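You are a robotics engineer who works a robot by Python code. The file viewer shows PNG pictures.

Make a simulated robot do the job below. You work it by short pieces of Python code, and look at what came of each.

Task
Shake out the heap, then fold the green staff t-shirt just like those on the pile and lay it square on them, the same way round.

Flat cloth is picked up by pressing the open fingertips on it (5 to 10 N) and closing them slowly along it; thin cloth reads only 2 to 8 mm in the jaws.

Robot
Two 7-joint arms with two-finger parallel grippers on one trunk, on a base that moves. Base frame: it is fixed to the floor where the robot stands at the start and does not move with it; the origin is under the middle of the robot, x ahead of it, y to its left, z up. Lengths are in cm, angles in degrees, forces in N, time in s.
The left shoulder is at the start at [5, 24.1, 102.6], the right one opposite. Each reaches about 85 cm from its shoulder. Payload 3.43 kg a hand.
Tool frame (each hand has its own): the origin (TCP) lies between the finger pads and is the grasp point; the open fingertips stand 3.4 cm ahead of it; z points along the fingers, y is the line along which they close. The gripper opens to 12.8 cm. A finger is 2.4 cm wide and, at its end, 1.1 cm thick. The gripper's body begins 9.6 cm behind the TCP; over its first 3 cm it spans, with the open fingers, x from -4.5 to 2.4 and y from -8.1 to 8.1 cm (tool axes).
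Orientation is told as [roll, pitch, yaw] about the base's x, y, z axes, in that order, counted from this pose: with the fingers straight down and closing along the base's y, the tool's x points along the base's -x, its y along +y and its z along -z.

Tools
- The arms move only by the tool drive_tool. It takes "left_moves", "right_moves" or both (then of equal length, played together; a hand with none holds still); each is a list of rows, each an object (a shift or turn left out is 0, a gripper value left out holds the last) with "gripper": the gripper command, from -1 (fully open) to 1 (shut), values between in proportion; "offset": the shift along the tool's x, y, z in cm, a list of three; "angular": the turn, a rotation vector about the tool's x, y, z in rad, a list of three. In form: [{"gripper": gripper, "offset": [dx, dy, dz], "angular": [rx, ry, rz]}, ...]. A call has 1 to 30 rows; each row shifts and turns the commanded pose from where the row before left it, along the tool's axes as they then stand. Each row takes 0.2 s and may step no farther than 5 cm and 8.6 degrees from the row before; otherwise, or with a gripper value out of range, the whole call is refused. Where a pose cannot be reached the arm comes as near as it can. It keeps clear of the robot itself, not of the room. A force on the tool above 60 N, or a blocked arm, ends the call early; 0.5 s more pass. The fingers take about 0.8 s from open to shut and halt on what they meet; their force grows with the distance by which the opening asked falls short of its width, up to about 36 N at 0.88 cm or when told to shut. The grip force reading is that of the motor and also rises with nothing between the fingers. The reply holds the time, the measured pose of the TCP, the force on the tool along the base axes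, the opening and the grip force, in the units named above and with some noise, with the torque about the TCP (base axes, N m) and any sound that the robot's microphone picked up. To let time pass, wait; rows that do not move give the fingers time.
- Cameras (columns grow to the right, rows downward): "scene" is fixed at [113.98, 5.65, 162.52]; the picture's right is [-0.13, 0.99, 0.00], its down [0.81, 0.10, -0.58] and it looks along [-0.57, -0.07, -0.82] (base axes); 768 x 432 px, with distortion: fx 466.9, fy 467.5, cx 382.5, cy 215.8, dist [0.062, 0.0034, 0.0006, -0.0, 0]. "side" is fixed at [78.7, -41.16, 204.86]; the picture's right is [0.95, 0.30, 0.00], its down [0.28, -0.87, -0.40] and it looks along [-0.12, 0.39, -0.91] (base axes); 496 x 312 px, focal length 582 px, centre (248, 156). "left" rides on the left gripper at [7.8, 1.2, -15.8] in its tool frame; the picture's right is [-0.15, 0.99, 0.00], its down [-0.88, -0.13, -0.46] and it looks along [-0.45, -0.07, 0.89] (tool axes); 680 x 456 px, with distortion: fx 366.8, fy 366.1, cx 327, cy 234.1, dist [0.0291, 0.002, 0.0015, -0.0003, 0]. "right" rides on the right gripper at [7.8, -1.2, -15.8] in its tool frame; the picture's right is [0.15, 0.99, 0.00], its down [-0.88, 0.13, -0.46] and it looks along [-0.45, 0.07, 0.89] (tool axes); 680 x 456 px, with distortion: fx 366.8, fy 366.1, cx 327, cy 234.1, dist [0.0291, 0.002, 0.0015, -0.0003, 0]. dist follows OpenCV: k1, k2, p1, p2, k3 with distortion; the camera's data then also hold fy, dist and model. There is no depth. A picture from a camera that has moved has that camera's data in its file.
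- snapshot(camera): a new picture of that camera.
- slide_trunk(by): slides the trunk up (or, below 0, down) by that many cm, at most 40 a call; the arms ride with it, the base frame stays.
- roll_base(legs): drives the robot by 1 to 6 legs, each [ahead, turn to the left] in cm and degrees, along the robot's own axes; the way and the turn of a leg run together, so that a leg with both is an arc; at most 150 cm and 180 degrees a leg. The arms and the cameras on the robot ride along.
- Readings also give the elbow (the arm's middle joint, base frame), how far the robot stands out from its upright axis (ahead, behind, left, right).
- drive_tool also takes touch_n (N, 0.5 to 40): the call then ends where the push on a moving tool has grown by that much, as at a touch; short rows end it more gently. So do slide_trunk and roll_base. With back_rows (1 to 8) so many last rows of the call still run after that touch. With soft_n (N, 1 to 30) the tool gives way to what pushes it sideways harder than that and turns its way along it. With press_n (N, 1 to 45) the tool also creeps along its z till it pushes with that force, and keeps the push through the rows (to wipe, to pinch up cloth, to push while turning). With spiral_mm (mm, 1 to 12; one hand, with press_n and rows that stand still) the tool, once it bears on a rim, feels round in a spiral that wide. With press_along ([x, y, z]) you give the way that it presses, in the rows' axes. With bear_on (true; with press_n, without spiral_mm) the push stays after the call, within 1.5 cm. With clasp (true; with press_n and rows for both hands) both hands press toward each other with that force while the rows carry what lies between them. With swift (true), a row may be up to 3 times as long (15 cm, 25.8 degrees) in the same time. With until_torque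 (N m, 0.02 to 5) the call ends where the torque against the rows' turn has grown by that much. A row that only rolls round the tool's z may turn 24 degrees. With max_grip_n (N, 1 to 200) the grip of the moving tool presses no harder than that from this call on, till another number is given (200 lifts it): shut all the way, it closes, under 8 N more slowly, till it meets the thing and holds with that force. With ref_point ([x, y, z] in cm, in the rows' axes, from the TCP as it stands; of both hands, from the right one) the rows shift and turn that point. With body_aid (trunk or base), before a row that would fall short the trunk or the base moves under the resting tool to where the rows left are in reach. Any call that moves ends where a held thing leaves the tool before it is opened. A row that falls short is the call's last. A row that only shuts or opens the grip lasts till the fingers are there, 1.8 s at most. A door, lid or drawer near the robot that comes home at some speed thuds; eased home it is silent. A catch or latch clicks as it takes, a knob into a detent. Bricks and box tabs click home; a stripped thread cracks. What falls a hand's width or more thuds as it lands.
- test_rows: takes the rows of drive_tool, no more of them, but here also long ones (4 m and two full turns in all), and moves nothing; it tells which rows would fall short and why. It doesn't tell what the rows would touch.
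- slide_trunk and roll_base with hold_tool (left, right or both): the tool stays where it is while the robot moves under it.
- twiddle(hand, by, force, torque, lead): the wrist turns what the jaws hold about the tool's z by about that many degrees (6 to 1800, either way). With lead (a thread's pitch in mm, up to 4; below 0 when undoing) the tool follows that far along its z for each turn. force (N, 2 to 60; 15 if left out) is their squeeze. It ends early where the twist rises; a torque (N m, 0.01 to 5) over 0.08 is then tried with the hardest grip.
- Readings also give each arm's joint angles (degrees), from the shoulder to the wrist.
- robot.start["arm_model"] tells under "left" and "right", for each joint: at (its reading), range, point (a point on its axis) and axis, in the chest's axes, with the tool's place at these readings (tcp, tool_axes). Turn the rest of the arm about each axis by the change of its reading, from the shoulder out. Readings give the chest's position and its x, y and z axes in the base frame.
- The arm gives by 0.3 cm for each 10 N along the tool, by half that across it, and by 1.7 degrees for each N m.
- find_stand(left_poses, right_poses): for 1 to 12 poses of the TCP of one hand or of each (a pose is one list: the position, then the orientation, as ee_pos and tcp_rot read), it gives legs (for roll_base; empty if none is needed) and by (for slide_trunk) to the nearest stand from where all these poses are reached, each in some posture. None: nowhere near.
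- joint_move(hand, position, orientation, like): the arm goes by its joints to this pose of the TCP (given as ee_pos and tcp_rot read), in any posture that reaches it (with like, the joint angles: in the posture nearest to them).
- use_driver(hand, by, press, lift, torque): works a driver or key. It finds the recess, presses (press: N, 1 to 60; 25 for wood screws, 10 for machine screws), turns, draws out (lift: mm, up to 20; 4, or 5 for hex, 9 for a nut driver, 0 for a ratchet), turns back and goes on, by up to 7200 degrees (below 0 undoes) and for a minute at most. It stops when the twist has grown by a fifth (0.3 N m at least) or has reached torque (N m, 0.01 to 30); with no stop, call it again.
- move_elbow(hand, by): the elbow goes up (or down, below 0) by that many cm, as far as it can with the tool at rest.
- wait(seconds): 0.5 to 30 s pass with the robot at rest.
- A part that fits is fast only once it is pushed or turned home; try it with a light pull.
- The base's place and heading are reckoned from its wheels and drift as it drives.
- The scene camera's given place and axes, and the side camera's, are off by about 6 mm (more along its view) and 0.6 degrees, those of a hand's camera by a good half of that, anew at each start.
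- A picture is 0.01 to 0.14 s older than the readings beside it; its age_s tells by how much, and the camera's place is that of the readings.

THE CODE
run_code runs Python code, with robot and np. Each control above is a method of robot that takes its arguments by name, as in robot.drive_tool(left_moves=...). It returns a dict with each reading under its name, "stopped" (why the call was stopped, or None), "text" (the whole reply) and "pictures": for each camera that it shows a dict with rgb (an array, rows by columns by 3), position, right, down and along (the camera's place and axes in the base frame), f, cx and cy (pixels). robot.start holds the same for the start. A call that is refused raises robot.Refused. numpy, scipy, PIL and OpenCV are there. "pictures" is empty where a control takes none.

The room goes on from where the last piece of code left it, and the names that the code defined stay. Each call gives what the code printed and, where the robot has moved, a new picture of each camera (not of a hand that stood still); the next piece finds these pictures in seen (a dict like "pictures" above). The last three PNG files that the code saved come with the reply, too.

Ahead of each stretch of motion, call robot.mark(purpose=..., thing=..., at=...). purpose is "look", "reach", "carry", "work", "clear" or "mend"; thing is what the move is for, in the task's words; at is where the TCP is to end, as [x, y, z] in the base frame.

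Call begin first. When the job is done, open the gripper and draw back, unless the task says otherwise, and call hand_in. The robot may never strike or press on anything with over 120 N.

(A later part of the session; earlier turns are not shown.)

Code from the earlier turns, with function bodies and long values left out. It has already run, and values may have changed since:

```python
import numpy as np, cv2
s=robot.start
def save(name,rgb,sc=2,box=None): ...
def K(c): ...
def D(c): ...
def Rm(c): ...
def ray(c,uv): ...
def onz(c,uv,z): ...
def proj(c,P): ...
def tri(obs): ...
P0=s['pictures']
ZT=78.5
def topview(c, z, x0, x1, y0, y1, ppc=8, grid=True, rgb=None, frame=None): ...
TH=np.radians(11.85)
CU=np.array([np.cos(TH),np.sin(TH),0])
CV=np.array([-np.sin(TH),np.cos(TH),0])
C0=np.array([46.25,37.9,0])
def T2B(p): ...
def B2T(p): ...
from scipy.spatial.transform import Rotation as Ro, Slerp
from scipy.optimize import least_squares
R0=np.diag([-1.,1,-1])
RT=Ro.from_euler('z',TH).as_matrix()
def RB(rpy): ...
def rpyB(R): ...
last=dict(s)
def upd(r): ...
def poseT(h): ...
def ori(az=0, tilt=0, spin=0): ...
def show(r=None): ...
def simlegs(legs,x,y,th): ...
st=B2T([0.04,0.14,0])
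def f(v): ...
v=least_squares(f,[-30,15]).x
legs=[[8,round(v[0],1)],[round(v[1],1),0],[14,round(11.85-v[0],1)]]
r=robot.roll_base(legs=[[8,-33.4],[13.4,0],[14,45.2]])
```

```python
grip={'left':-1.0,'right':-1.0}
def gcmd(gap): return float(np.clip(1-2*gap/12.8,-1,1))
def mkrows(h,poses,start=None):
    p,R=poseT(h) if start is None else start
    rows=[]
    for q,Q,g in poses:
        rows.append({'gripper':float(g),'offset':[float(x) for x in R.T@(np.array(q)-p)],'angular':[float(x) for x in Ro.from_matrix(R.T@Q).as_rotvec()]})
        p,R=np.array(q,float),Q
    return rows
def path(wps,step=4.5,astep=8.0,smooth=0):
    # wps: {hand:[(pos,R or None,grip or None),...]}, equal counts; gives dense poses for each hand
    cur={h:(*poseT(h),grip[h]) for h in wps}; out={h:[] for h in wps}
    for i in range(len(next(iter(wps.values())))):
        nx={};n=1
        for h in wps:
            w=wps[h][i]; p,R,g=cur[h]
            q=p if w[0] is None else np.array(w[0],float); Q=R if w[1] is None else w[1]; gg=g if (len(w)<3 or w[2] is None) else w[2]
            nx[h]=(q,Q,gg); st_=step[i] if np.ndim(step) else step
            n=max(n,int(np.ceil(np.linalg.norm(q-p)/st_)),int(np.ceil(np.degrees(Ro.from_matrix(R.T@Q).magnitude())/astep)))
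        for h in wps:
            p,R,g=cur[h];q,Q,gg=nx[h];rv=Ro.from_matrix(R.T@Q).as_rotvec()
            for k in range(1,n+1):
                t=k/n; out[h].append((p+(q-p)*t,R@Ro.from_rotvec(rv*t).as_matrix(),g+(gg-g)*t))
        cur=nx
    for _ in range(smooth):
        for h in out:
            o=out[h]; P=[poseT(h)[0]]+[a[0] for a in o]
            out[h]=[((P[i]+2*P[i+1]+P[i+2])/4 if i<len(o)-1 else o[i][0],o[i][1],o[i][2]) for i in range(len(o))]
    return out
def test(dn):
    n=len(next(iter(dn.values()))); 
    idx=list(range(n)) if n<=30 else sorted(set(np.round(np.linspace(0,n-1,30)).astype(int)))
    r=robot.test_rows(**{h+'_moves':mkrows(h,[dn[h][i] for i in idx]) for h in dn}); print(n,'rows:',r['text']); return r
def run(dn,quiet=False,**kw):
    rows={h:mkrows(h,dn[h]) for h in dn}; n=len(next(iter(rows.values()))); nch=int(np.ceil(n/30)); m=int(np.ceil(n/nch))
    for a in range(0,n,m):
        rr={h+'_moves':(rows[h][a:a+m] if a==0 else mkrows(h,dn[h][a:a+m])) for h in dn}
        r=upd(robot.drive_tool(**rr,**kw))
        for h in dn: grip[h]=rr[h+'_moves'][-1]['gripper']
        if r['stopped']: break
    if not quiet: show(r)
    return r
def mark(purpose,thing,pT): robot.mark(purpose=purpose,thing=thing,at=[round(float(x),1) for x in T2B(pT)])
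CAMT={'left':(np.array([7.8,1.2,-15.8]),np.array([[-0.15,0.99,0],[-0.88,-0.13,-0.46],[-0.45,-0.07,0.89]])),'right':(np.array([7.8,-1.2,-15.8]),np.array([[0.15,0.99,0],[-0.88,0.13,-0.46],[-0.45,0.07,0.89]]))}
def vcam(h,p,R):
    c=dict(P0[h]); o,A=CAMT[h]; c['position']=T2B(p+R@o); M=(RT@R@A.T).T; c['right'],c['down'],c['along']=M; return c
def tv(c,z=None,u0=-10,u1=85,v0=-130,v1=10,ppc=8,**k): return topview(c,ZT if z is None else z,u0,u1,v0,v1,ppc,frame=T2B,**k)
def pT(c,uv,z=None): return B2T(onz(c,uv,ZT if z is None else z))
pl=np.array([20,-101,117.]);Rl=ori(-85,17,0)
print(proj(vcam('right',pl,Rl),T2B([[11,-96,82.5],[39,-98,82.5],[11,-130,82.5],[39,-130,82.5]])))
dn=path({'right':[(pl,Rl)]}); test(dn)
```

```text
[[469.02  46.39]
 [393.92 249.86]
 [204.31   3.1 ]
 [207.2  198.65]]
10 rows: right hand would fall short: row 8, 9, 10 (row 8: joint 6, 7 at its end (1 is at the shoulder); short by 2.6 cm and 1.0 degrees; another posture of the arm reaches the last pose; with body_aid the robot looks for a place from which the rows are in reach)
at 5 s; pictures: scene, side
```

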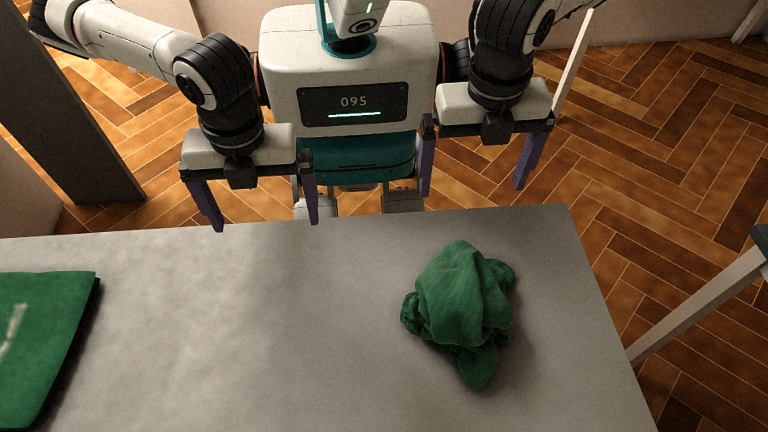

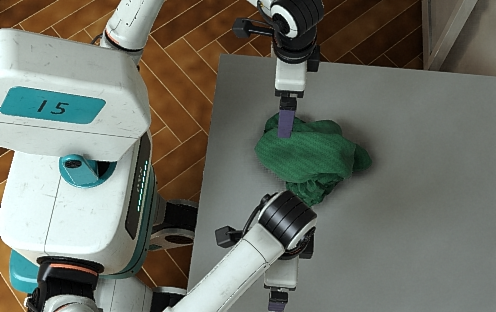

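```python
AM=s['arm_model']
def fk(h,q,pts=False):
    m=AM[h]; R=np.eye(3); t=np.zeros(3); J=[]
    for i in range(7):
        a=np.array(m['axis'][i]);a=a/np.linalg.norm(a);p=np.array(m['point'][i])
        J.append(R@p+t)
        Ri=cv2.Rodrigues(a*np.radians(q[i]-m['at'][i]))[0]
        t=R@(p-Ri@p)+t; R=R@Ri
    P=R@np.array(m['tcp'])+t; Q=R@np.array(m['tool_axes']).T
    return (P,Q,J) if pts else (P,Q)
def chest():
    return B2T(last['chest position']), RT.T@np.array(last['chest axes']).T
def ik(h,p,R,q0=None,ch=None,w=0.002):
    c,A=chest() if ch is None else ch
    pc=A.T@(np.array(p)-c); Rc=A.T@R
    q0=np.array(last[h+'_joint angles'] if q0 is None else q0,float); lo,hi=np.array(AM[h]['range']).T
    def f(q):
        P,Q=fk(h,q); return np.r_[P-pc,20*cv2.Rodrigues(Rc.T@Q)[0].ravel(),w*(q-q0)]
    r=least_squares(f,np.clip(q0,lo+2.1,hi-2.1),bounds=(lo+2,hi-2),max_nfev=60)
    return r.x,np.linalg.norm(r.fun[:6])
print(fk('right',last['right_joint angles'])[0], chest()[1].T@(poseT('right')[0]-chest()[0]))
for spin,az,tilt,pl in ((-45,-60,15,[21,-104,117]),(-70,-70,12,[20,-105,116]),(-90,-70,12,[21,-106,115])):
    Rl=ori(az,tilt,spin); pl=np.array(pl,float)
    print(spin,ik('right',pl,Rl)); print(proj(vcam('right',pl,Rl),T2B([[11,-96,82.5],[39,-98,82.5],[11,-130,82.5],[39,-130,82.5]])))
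    test(path({'right':[(pl,Rl)]}))
```

```text
[ 41.6  -14.42   5.66] [ 41.59 -14.41   5.67]
-45 (array([ 153.39,   41.48, -144.33,   37.25,  -71.36,  110.06, -156.52]), np.float64(0.002164916924229567))
[[ 369.01 -111.59]
 [ 470.13  131.78]
 [ 158.53   97.29]
 [ 291.25  229.23]]
10 rows: every row is in reach
-70 (array([ 150.72,   41.18, -145.  ,   32.39,  -71.05,  112.8 , -135.54]), np.float64(0.002355173735054825))
[[300.28 -85.99]
 [500.68  79.33]
 [201.92 180.69]
 [361.16 249.81]]
11 rows: every row is in reach
-90 (array([ 146.89,   40.28, -145.  ,   27.32,  -70.46,  111.59, -118.5 ]), np.float64(0.002844071798444902))
[[224.94 -75.06]
 [490.42   1.27]
 [229.85 213.75]
 [405.18 230.51]]
12 rows: every row is in reach
at 5 s; pictures: scene, side
```

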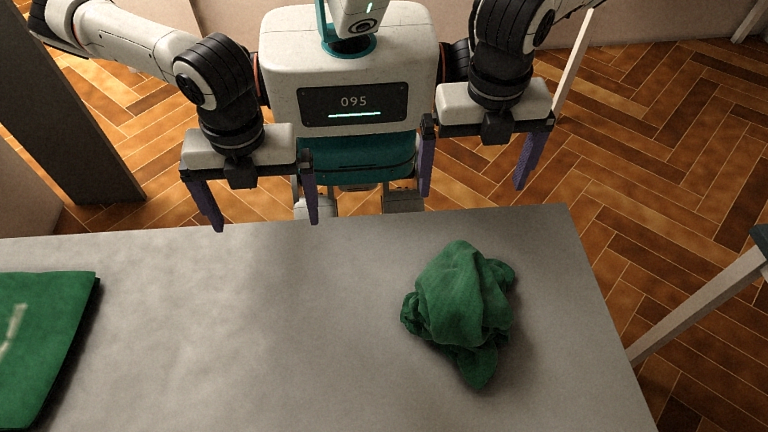

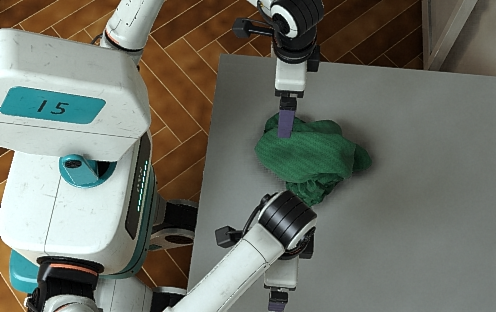

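```python
pl=np.array([23,-97,116.]);Rl=ori(-85,14,-85)
print(proj(vcam('right',pl,Rl),T2B([[11,-96,82.5],[39,-98,82.5],[11,-130,82.5],[39,-130,82.5]])))
dn=path({'right':[(pl,Rl)]}); test(dn)
mark('look','the pile',pl)
n=len(dn['right'])
r=run({'right':dn['right'][:n//2+1]},quiet=True); pa=r['pictures'].get('right') or robot.snapshot(camera='right')['pictures']['right']
r=run({'right':dn['right'][n//2+1:]}); pb=robot.snapshot(camera='right')['pictures']['right']
save('a.png',pa['rgb'],2); save('b.png',pb['rgb'],2); save('c.png',tv(pb,82.5,0,55,-145,-85,16),1)
```

```text
[[233.95   3.69]
 [461.29  84.69]
 [220.86 230.48]
 [377.9  260.76]]
11 rows: every row is in reach
stopped: None
left T [ 16.99 -29.48 112.29] rpyT [0.   0.1  1.25] F [-0.9, -0.2, -1.1] gap 12.81 gf 0.0 q [153.6, 23.5, -124.3, 78.6, -35.4, 101.9, -137.2] elbT [ -5.45 -11.12 128.1 ]
right T [ 23.05 -96.91 116.04] rpyT [ -0.4  -13.9  -84.65] F [-1.2, -0.4, 0.4] gap 12.81 gf 0.0 q [147.4, 36.9, -135.4, 41.0, -73.3, 116.4, -106.9] elbT [ -2.8  -87.59 123.3 ]
t 8.3 baseT [-24.16 -46.58] 1.15 chest z 102.54
at 8 s; pictures: scene, right, side, a.png, b.png, c.png
```

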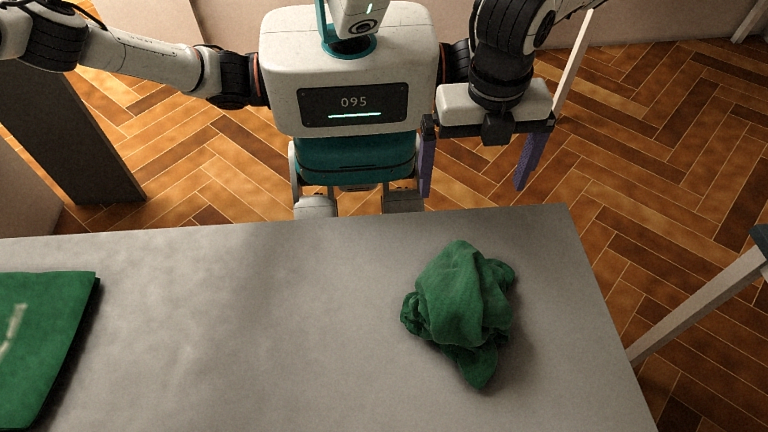

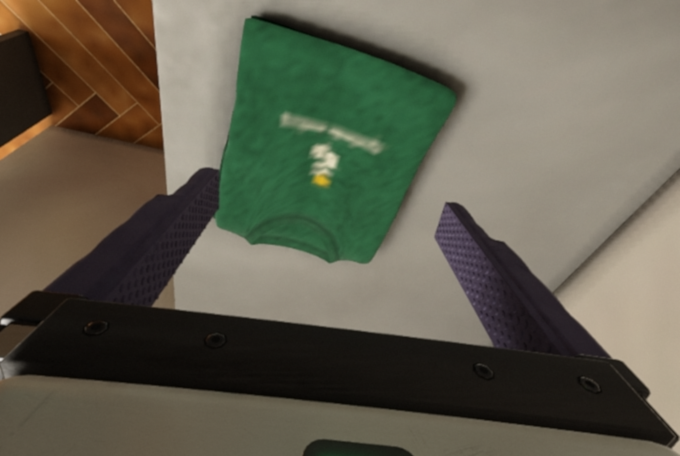

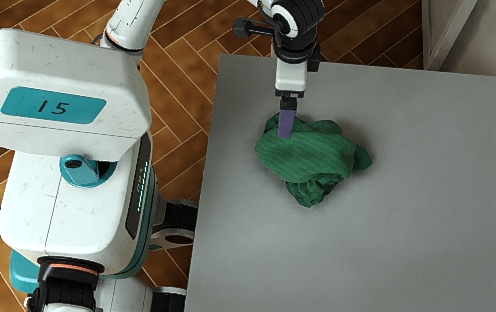

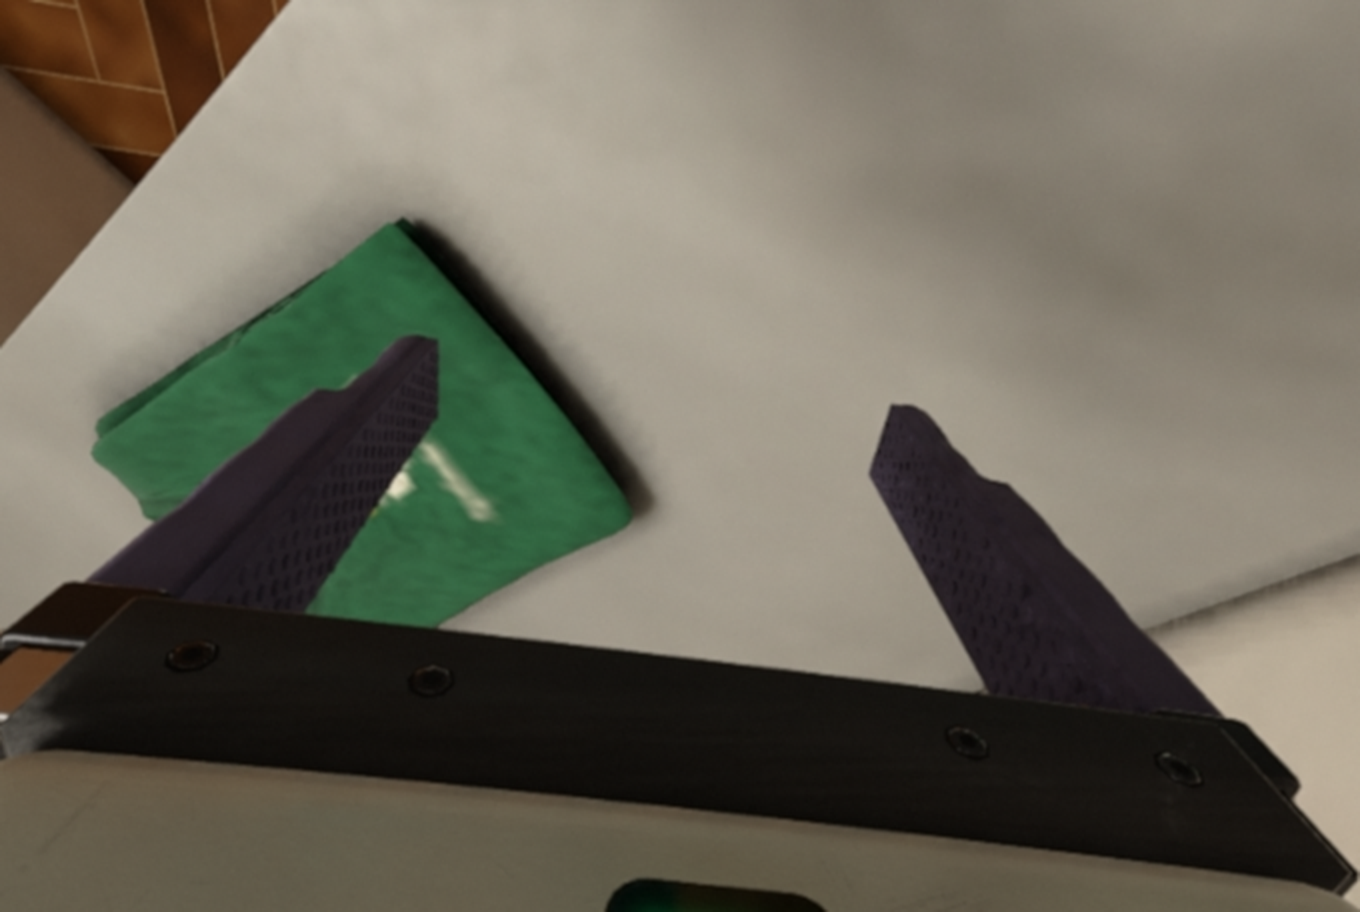

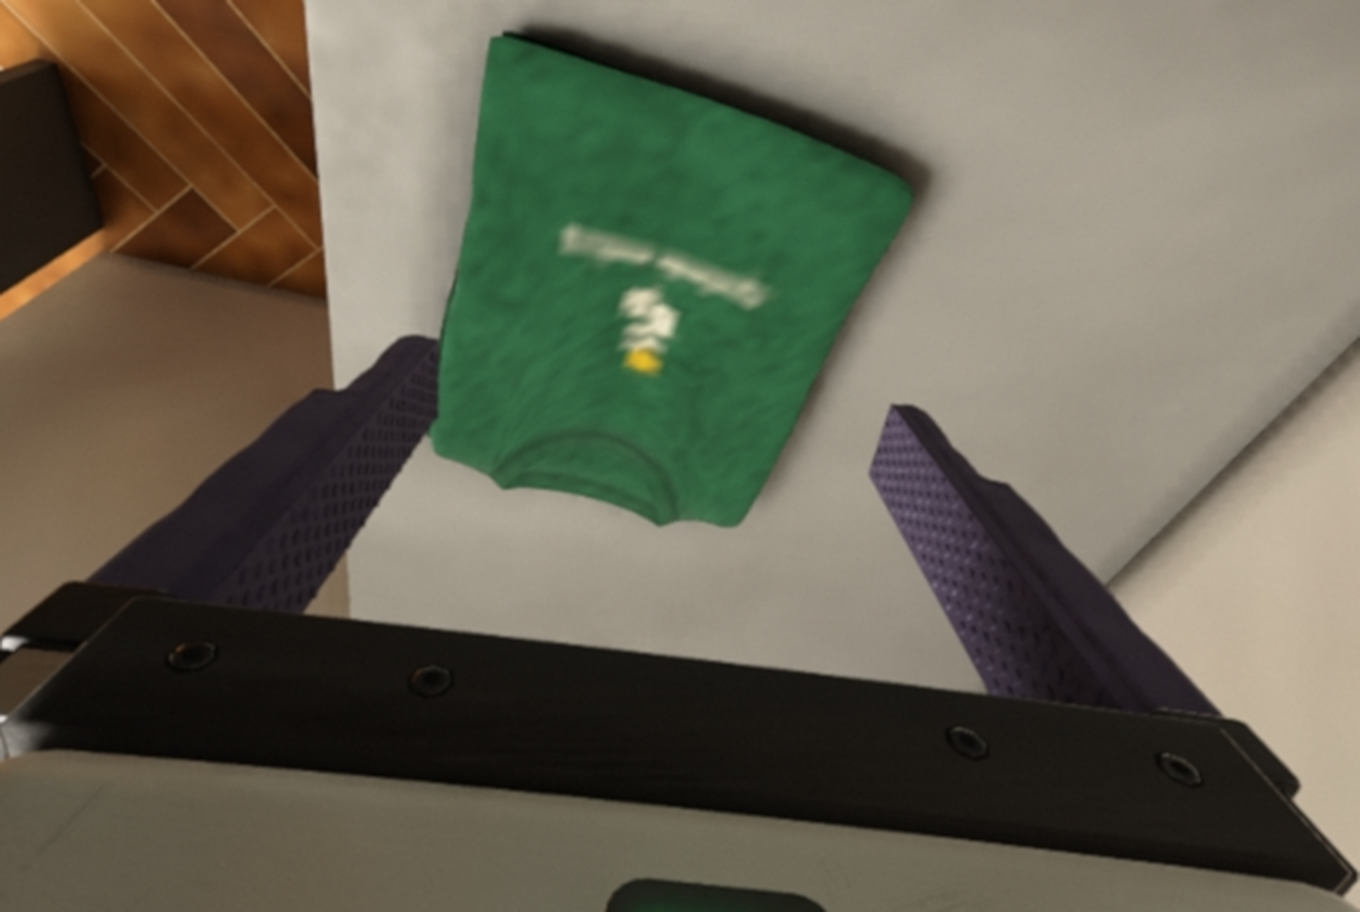

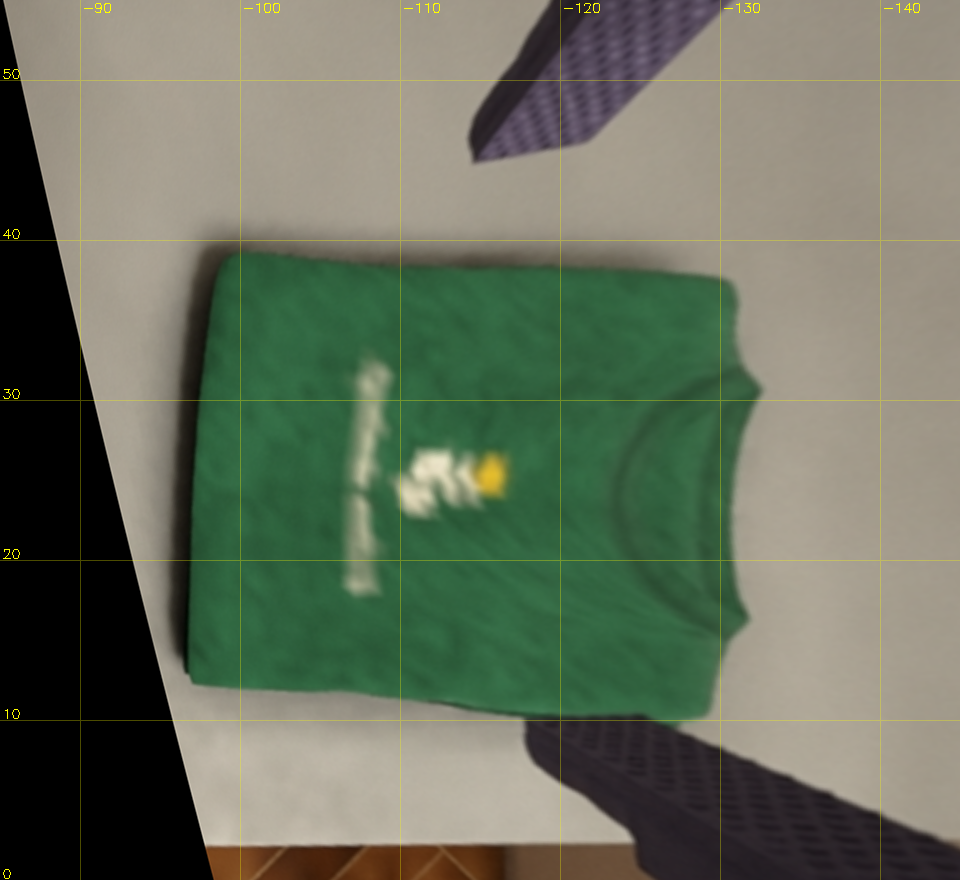

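```python
sc=seen['scene']; P1=dict(seen)
for o in ([(sc,(95,271.5)),(pb,(245.5,19)),(pa,(195,111))],[(sc,(21,305)),(pb,(283,119))],[(pb,(382,147)),(pa,(243,255))],[(pb,(456,96)),(pa,(316,258)),(sc,(32,425))],[(pb,(251,245)),(pa,(73,259))],[(sc,(100,278)),(pb,(253,16)),(pa,(202,109))]):
    p,e=tri(o); print(B2T(p),e)
print('edge in pb',pT(pb,[(153,5),(173,300)]),'back edge',pT(pb,[(555,291),(679,170)]))
def bright(rgb,g=0.6): return (255*(np.asarray(rgb)/255.)**g).astype(np.uint8)
save('a.png',bright(pa['rgb']),5,(30,95,250,275))
L=robot.snapshot(camera='left')['pictures']['left']
save('b.png',bright(L['rgb'],.7),4.5,(235,50,455,285))
save('c.png',bright(P0['left']['rgb'],.7),7,(275,250,425,350))
```

```text
[ 12.18 -96.59  82.65] [0.52, 0.49, 0.18]
[  18.04 -106.92   83.18] [0.42, 0.42]
[  32.71 -109.33   80.32] [0.16, 0.16]
[ 38.53 -98.55  82.72] [0.66, 0.06, 0.7]
[  16.24 -133.76   80.59] [0.16, 0.16]
[ 12.56 -96.57  80.72] [0.57, 0.5, 0.11]
edge in pb [[   0.63  -99.37   78.5 ]
 [   0.69 -157.45   78.5 ]] back edge [[  77.43 -131.93   78.5 ]
 [  77.26 -102.86   78.5 ]]
at 8 s; pictures: a.png, b.png, c.png
```

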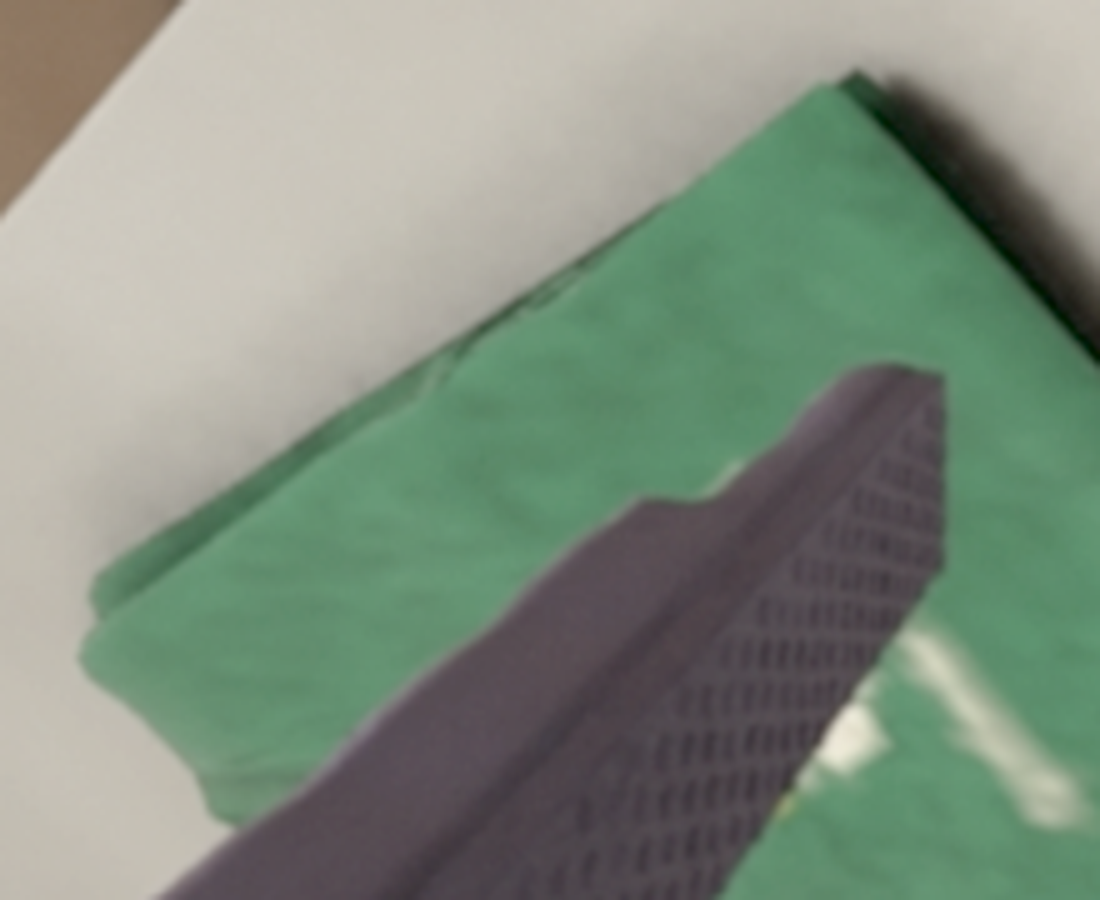

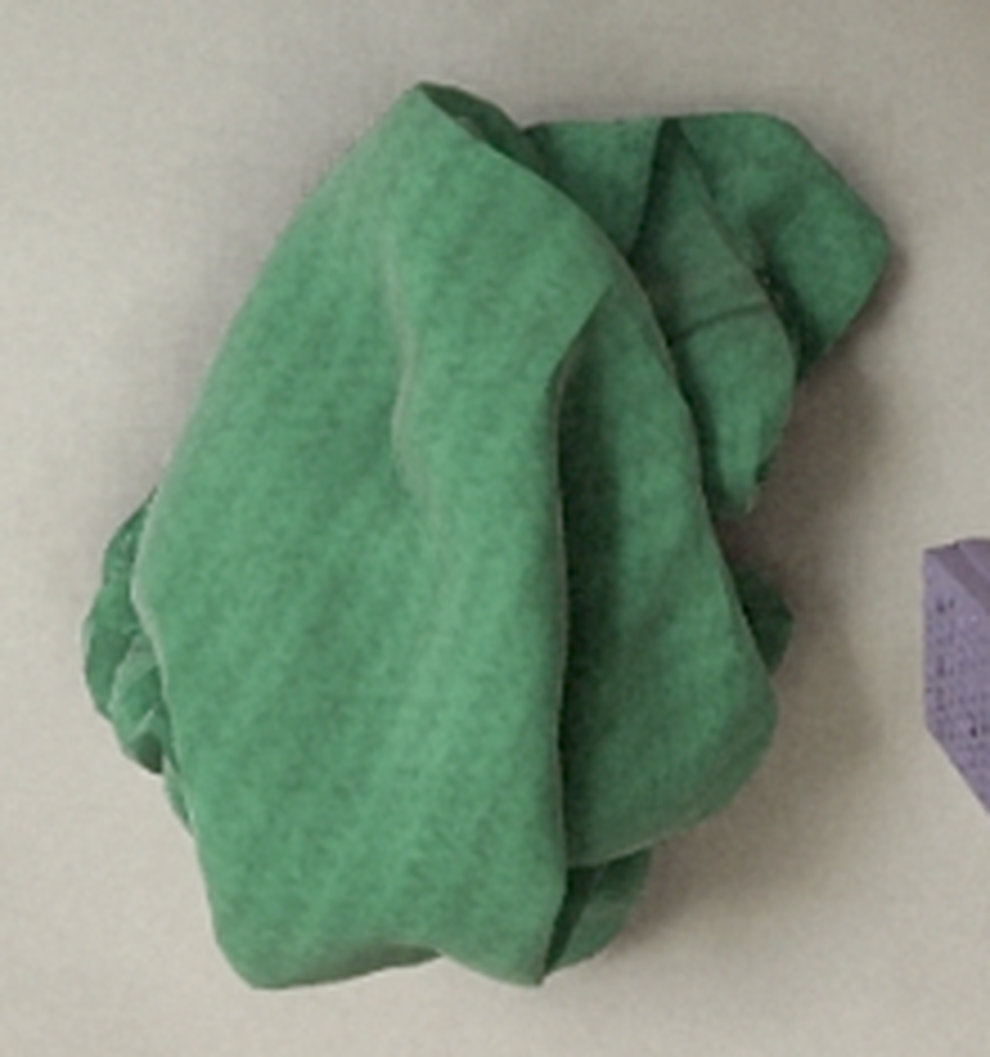

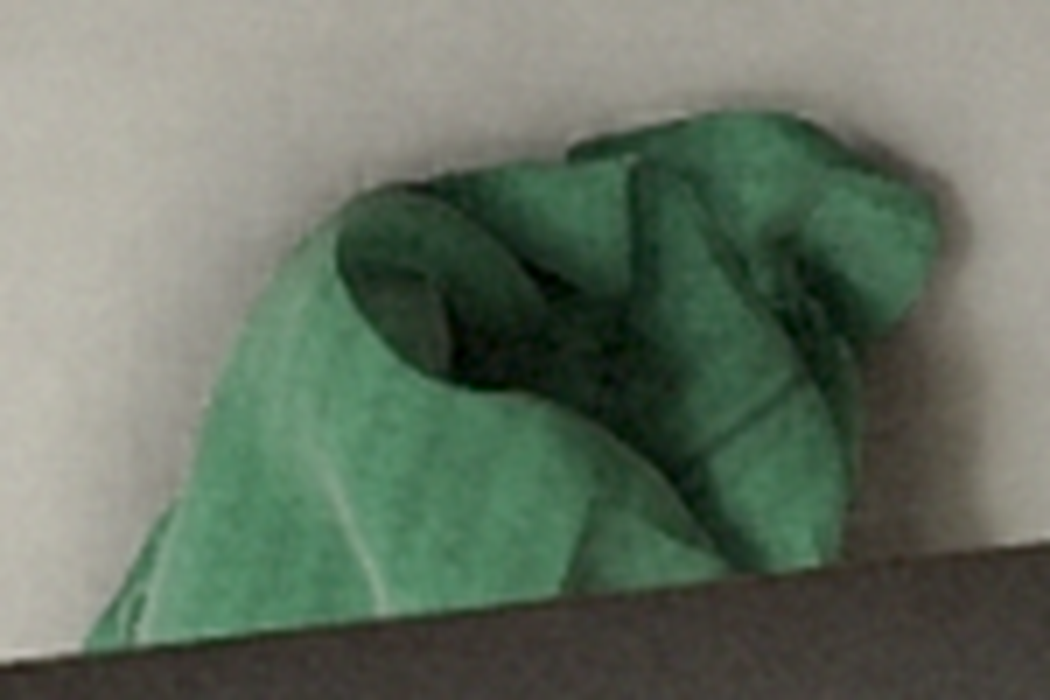

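```python
sd=seen['side']
def mk(c,pts,col=(255,0,0),rgb=None):
    im=np.array(c['rgb'] if rgb is None else rgb).copy()
    for u,v in proj(c,T2B(np.array(pts,float))): cv2.circle(im,(int(round(u)),int(round(v))),1,col,-1)
    return im
def triT(o): 
    p,e=tri(o); return B2T(p),e
print(triT([(L,(328.3,68.9)),(P0['left'],(323,285))]))
print(triT([(L,(328.3,68.9)),(P0['side'],(254.5,149))]))
print(triT([(L,(328.3,68.9)),(P0['scene'],(460,240))]))
print('seam',triT([(L,(407,118)),(P0['left'],(389,305))]))
print('corner',triT([(L,(433,104)),(P0['scene'],(515,273))]))
print('crease',triT([(L,(371,114)),(P0['left'],(360,319))]))
print('far',triT([(L,(355,269)),(P0['scene'],(483,343))]))
save('a.png',bright(P0['scene']['rgb'],.7),6,(385,225,535,400))
save('b.png',bright(P0['side']['rgb'],.7),8,(245,100,385,215))
```

```text
(array([ 11.42, -28.67,  84.65]), [0.02, 0.02])
(array([ 11.47, -28.66,  83.47]), [0.02, 0.02])
(array([ 11.8 , -27.59,  85.3 ]), [1.14, 1.14])
seam (array([ 17.4 , -20.63,  85.6 ]), [0.1, 0.1])
corner (array([ 17.33, -15.98,  79.86]), [0.26, 0.26])
crease (array([ 15.97, -24.83,  88.51]), [0.07, 0.07])
far (array([ 34.19, -27.76,  89.61]), [0.39, 0.39])
at 8 s; pictures: a.png, b.png
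```

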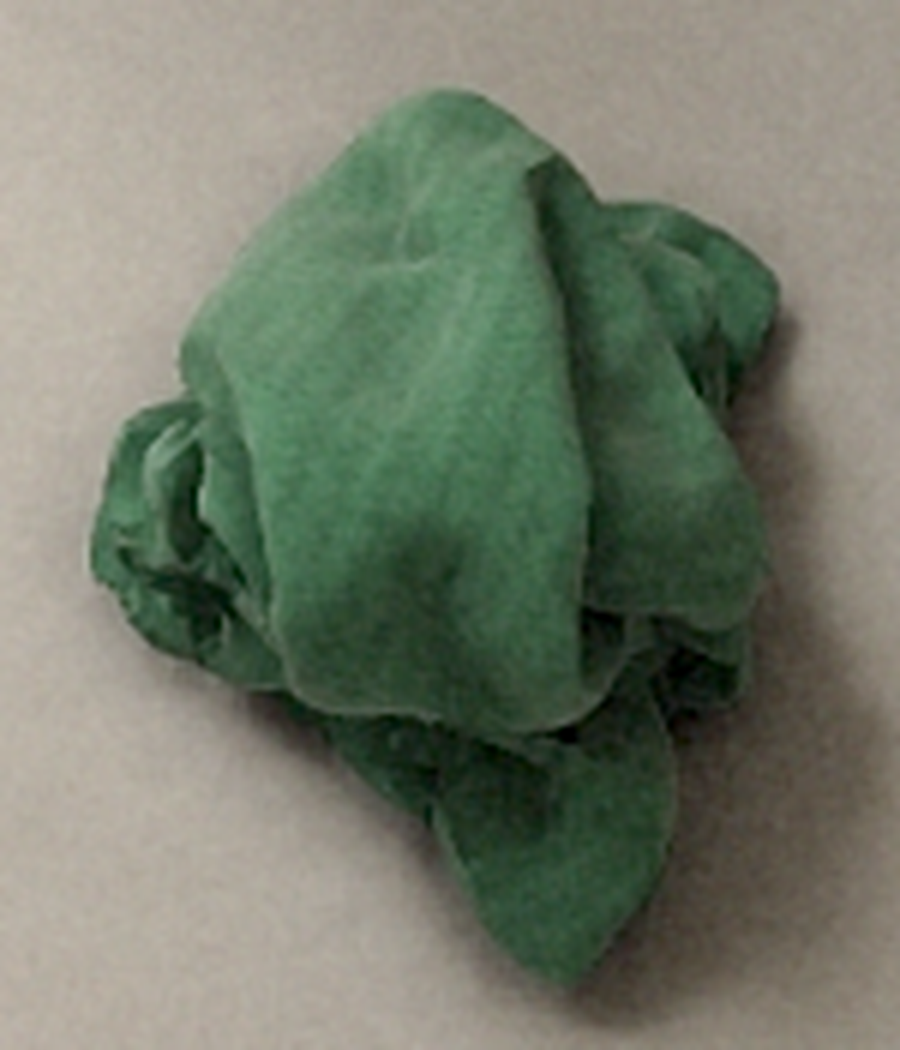

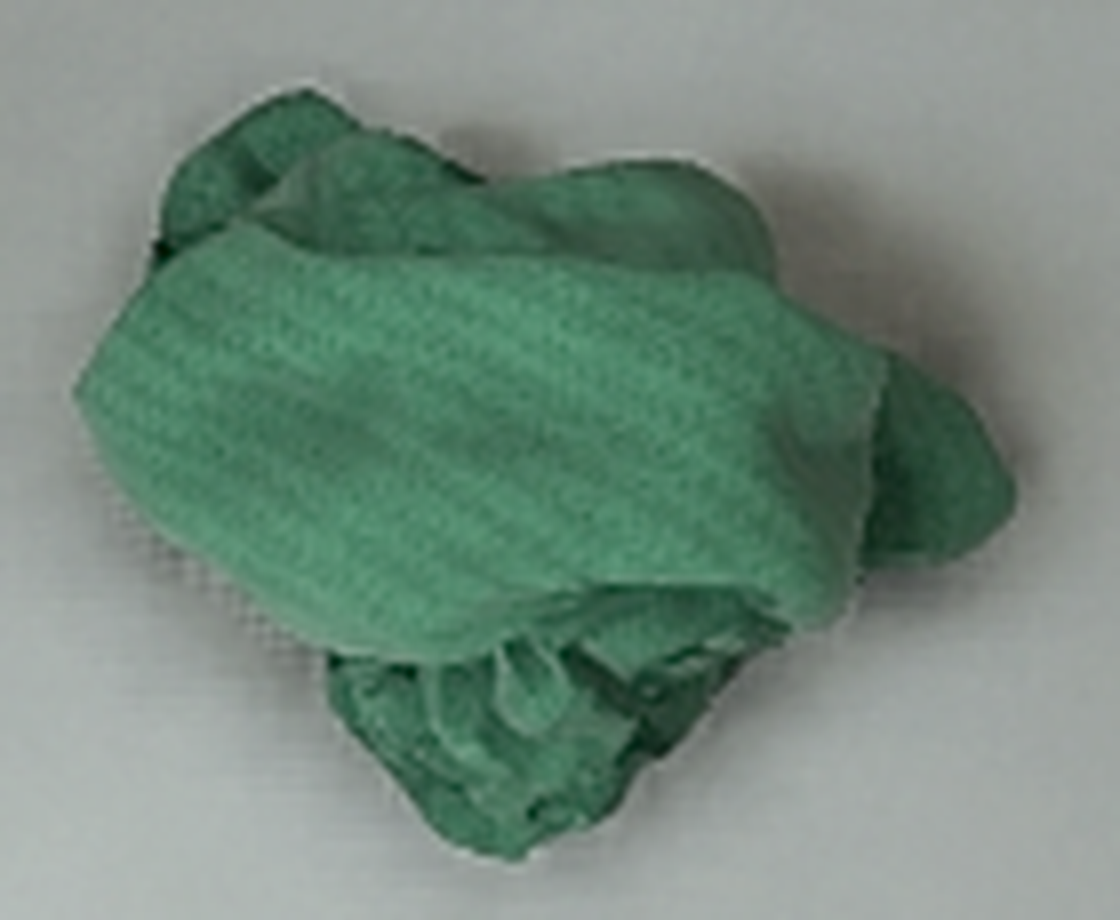

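```python
pg=np.array([15.3,-28.3,87.2]); Rg=ori(0,0,-8)
dn=path({'left':[(pg+[0,0,8],Rg,gcmd(11)),(pg,Rg,gcmd(11))]},step=[4.5,2.7]); test(dn)
print(ik('left',[27,-40,152],ori(-25,80,-8)))
mark('reach','heap (green staff t-shirt)',pg)
r=run(dn); La=robot.snapshot(camera='left')['pictures']['left']
mark('work','heap (green staff t-shirt)',pg)
def shut(hands,g0=None,n=7,hold=2,**kw):
    rows={h+'_moves':[{'gripper':float(g)} for g in list(np.linspace(grip[h],1,n+1)[1:])+[1]*hold] for h in hands}
    r=upd(robot.drive_tool(**rows,**kw))
    for h in hands: grip[h]=1.0
    show(r); return r
r=shut(['left'])
save('a.png',La['rgb'],1.5)
```

```text
7 rows: every row is in reach
(array([ 162.12,    6.09, -116.45,   32.42,  -43.3 ,   61.54, -154.7 ]), np.float64(0.0019123315466408114))
stopped: None
left T [ 15.29 -28.34  87.16] rpyT [-0.2   0.   -7.85] F [1.9, 1.7, 0.1] gap 10.99 gf 0.1 q [133.3, 38.0, -126.2, 115.5, -61.6, 71.7, -127.1] elbT [ -0.26  -3.93 119.2 ]
right T [ 23.11 -96.92 116.05] rpyT [ -0.3  -14.1  -84.55] F [-1.6, -0.6, -0.4] gap 12.81 gf 0.0 q [147.4, 37.0, -135.4, 41.4, -73.4, 116.2, -106.8] elbT [ -2.82 -87.68 123.4 ]
t 10.1 baseT [-24.16 -46.58] 1.15 chest z 102.63
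stopped: None
left T [ 15.29 -28.34  87.21] rpyT [-0.2   0.   -7.85] F [1.7, 1.7, 0.0] gap 0.8 gf 7.0 q [133.4, 38.0, -126.1, 115.5, -61.5, 71.7, -127.1] elbT [ -0.26  -3.93 119.2 ]
right T [ 23.12 -96.9  116.05] rpyT [ -0.3  -14.1  -84.55] F [-1.5, -0.6, -0.4] gap 12.81 gf 0.1 q [147.4, 37.0, -135.4, 41.4, -73.4, 116.2, -106.8] elbT [ -2.8  -87.59 123.4 ]
t 19.3 baseT [-24.16 -46.58] 1.15 chest z 102.62
at 19 s; pictures: scene, left, side, a.png
```

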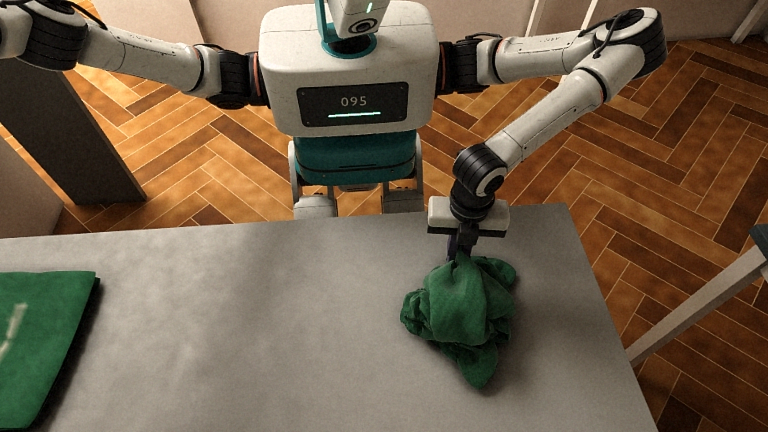

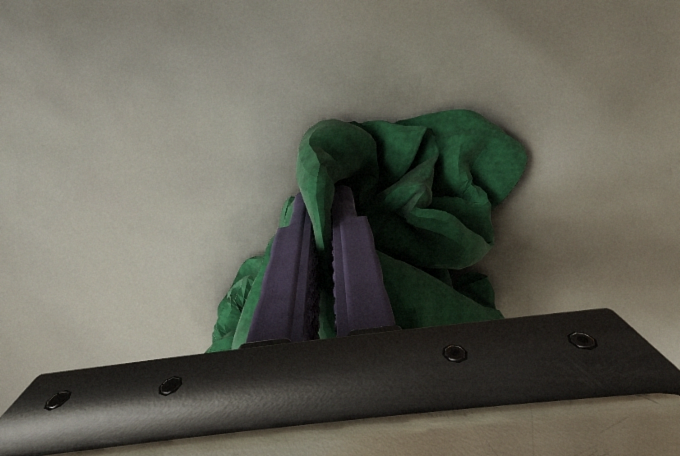

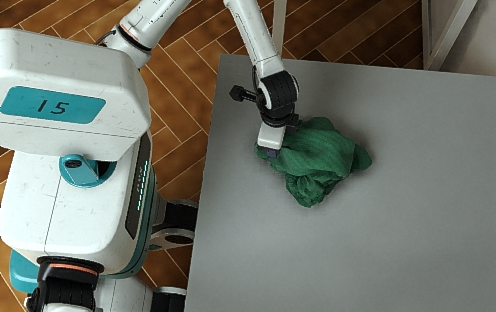

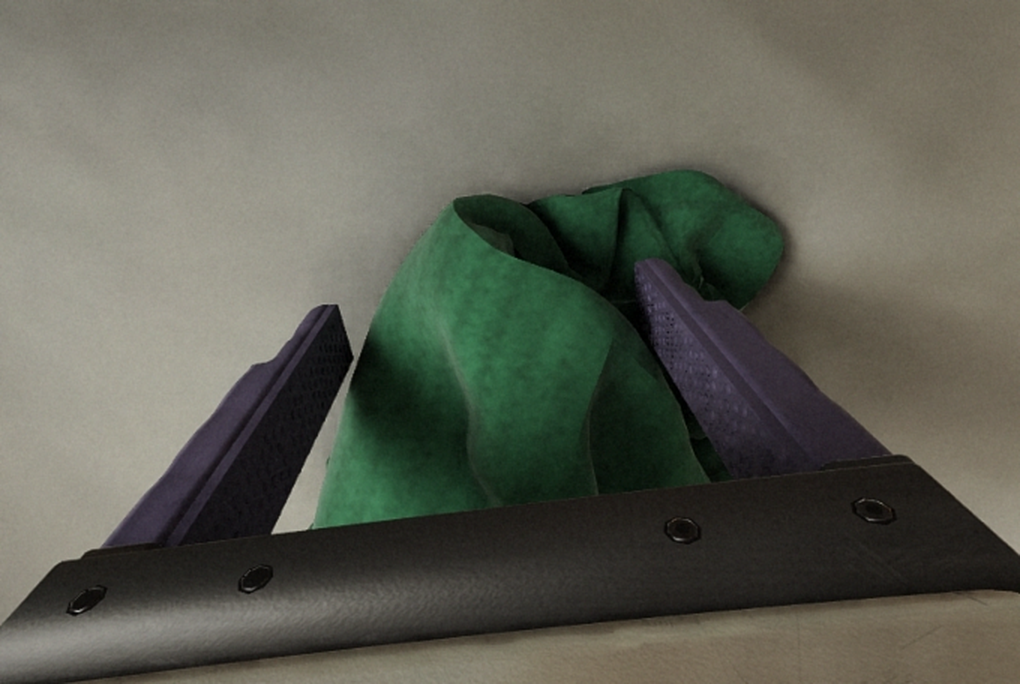

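```python
w=[([18,-30,105],ori(-25,12,-6)),([23,-36,130],ori(-25,48,-4)),([27,-41,153],ori(-25,85,0))]
dn=path({'left':w},smooth=2); test(dn)
mark('work','shake out the heap',[27,-41,173])
r=run(dn)
if not r['stopped']:
    r=robot.slide_trunk(by=20); show(r)
def snap(*cams):
    return [robot.snapshot(camera=c)['pictures'][c] for c in cams]
```

```text
17 rows: every row is in reach
stopped: None
left T [ 26.93 -41.22 152.91] rpyT [-77.5  -64.5   53.55] F [2.0, 0.1, -1.4] gap 0.77 gf 7.0 q [157.1, 9.8, -96.6, 39.3, -67.4, 59.6, -137.8] elbT [ -7.03 -18.65 130.9 ]
right T [ 23.14 -96.88 116.06] rpyT [ -0.3  -14.1  -84.55] F [-0.4, -1.1, 0.0] gap 12.81 gf 0.1 q [148.1, 36.3, -138.2, 41.3, -71.2, 115.4, -107.2] elbT [ -2.95 -87.36 123.7 ]
t 23.4 baseT [-24.16 -46.58] 1.15 chest z 102.58
stopped: None
left T [ 26.97 -41.22 172.86] rpyT [-77.7  -64.7   53.55] F [2.7, 0.6, -1.1] gap 0.77 gf 6.7 q [157.2, 10.1, -97.0, 39.8, -67.2, 59.2, -137.7] elbT [ -7.09 -18.44 151.  ]
right T [ 23.15 -96.93 135.92] rpyT [ -0.3  -14.1  -84.55] F [-1.6, -1.9, 0.2] gap 12.81 gf 0.1 q [148.3, 36.5, -138.5, 41.8, -71.0, 115.1, -106.9] elbT [ -2.97 -87.45 143.7 ]
t 26.4 baseT [-24.16 -46.58] 1.15 chest z 122.59
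at 26 s; pictures: scene, right, left, side
```

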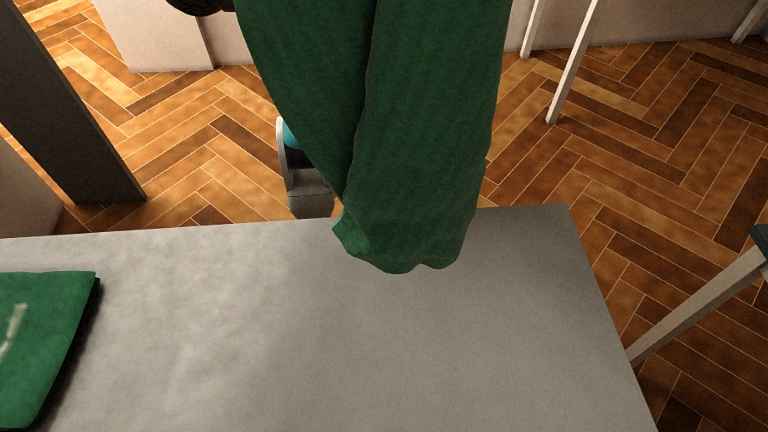

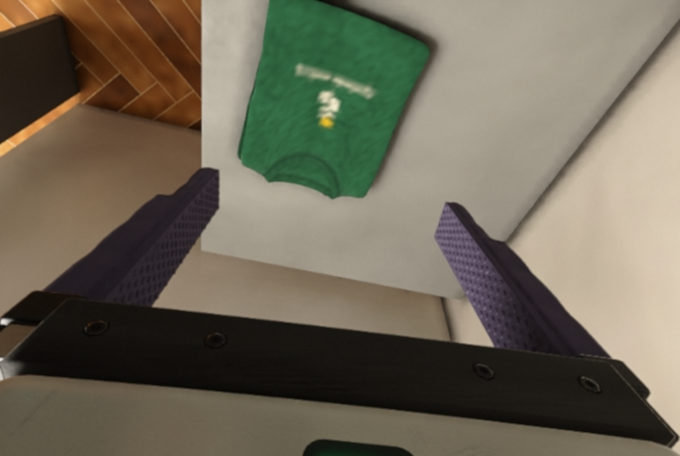

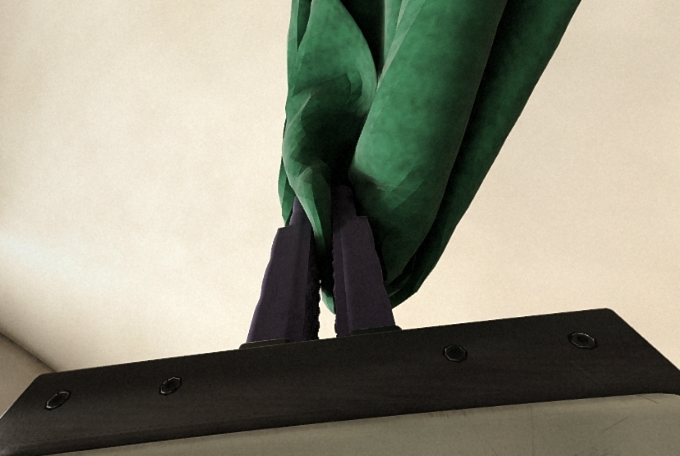

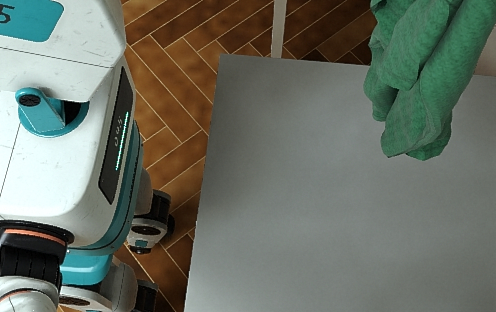

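```python
sc,sd,pc=snap('scene','side','right')
save('a.png',bright(sc['rgb'],.5),3.5,(210,0,540,290))
save('b.png',bright(sd['rgb'],.8),6,(345,0,496,175))
print(triT([(sc,(398,273)),(sd,(424,160))]),triT([(sc,(332,229)),(sd,(388,157))]))
```

```text
(array([ 38.7 , -43.63, 121.51]), [1.63, 1.63]) (array([ 33.4 , -47.6 , 124.51]), [0.95, 0.95])
at 27 s; pictures: a.png, b.png
```

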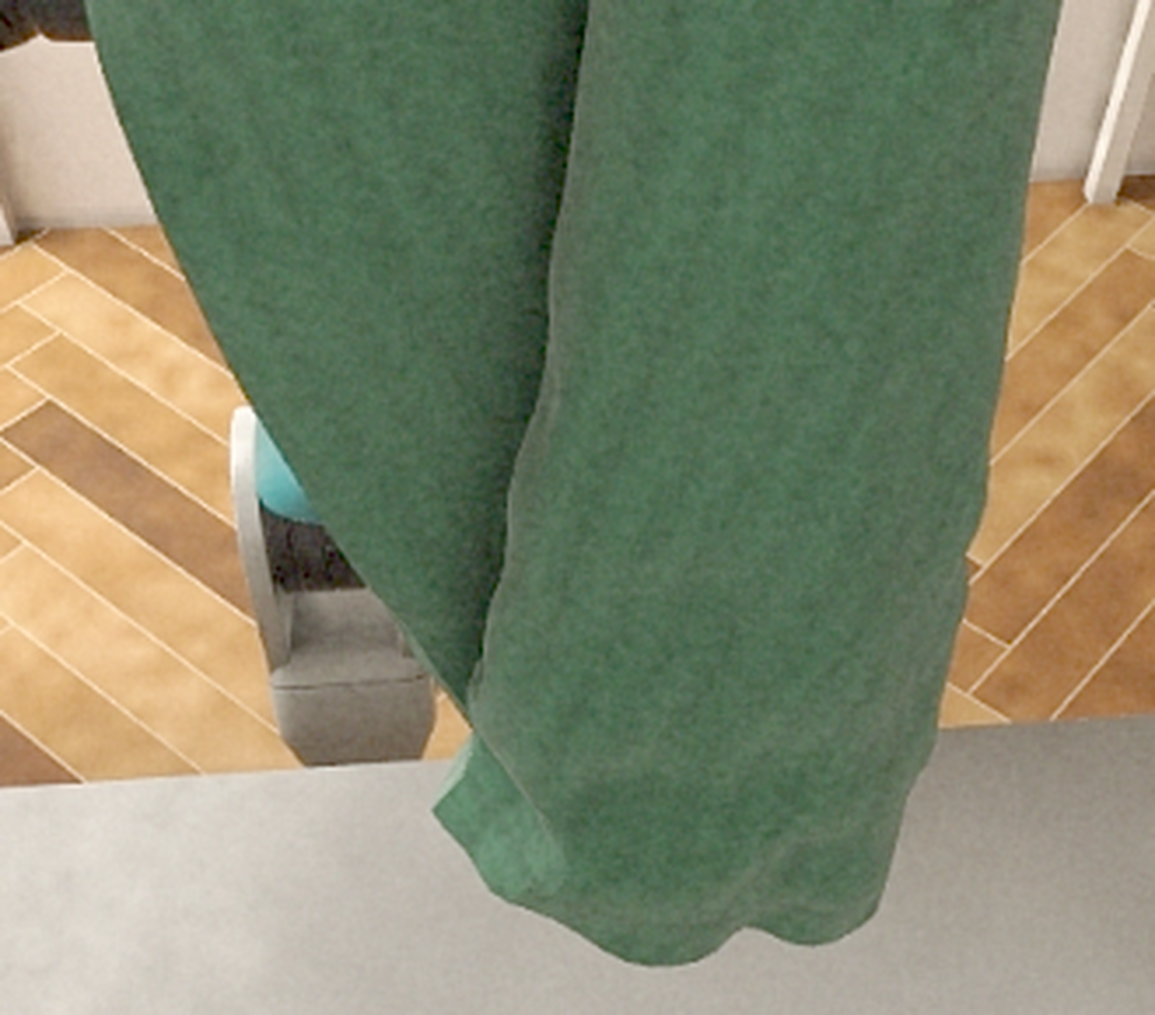

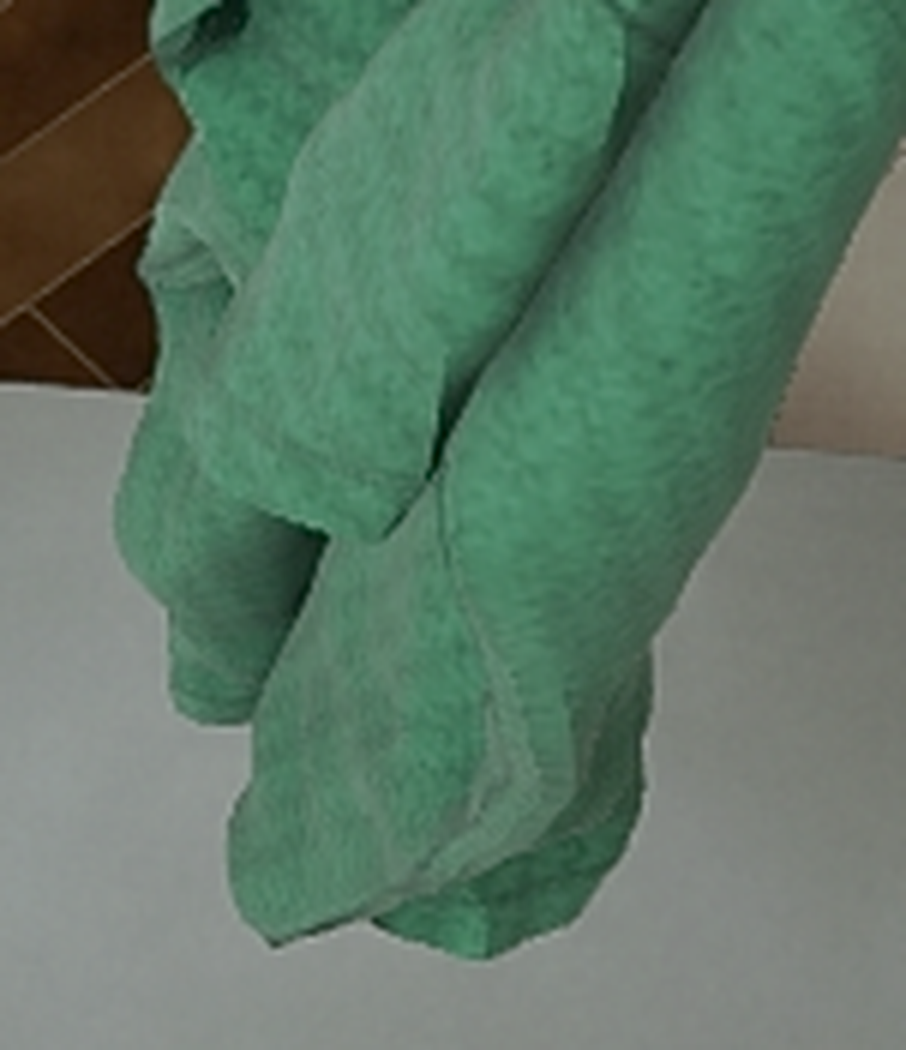

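```python
for pl,Rl in (([14,-70,140],ori(52,85,-128)),([12,-70,142],ori(50,80,-130))):
    print(ik('right',pl,Rl)); print(proj(vcam('right',np.array(pl,float),Rl),T2B([[28,-44,150],[28,-44,135],[28,-44,120],[38,-43,121]])))
    test(path({'right':[([20,-85,138],ori(45,35,-105)),(pl,Rl)]},smooth=2))
```

```text
(array([ 165.23,   96.71, -114.94,  124.56,  -49.42,   49.58,   -9.  ]), np.float64(0.003597089490486219))
[[296.29 -16.21]
 [283.54 133.14]
 [274.44 235.96]
 [326.48 213.14]]
15 rows: every row is in reach
(array([ 168.  ,   92.22, -109.76,  122.28,  -50.62,   57.6 ,   -0.48]), np.float64(0.0034528888748795753))
[[302.39 -22.56]
 [289.62 124.7 ]
 [280.92 221.93]
 [329.59 197.35]]
14 rows: every row is in reach
at 27 s; pictures: scene, side
```

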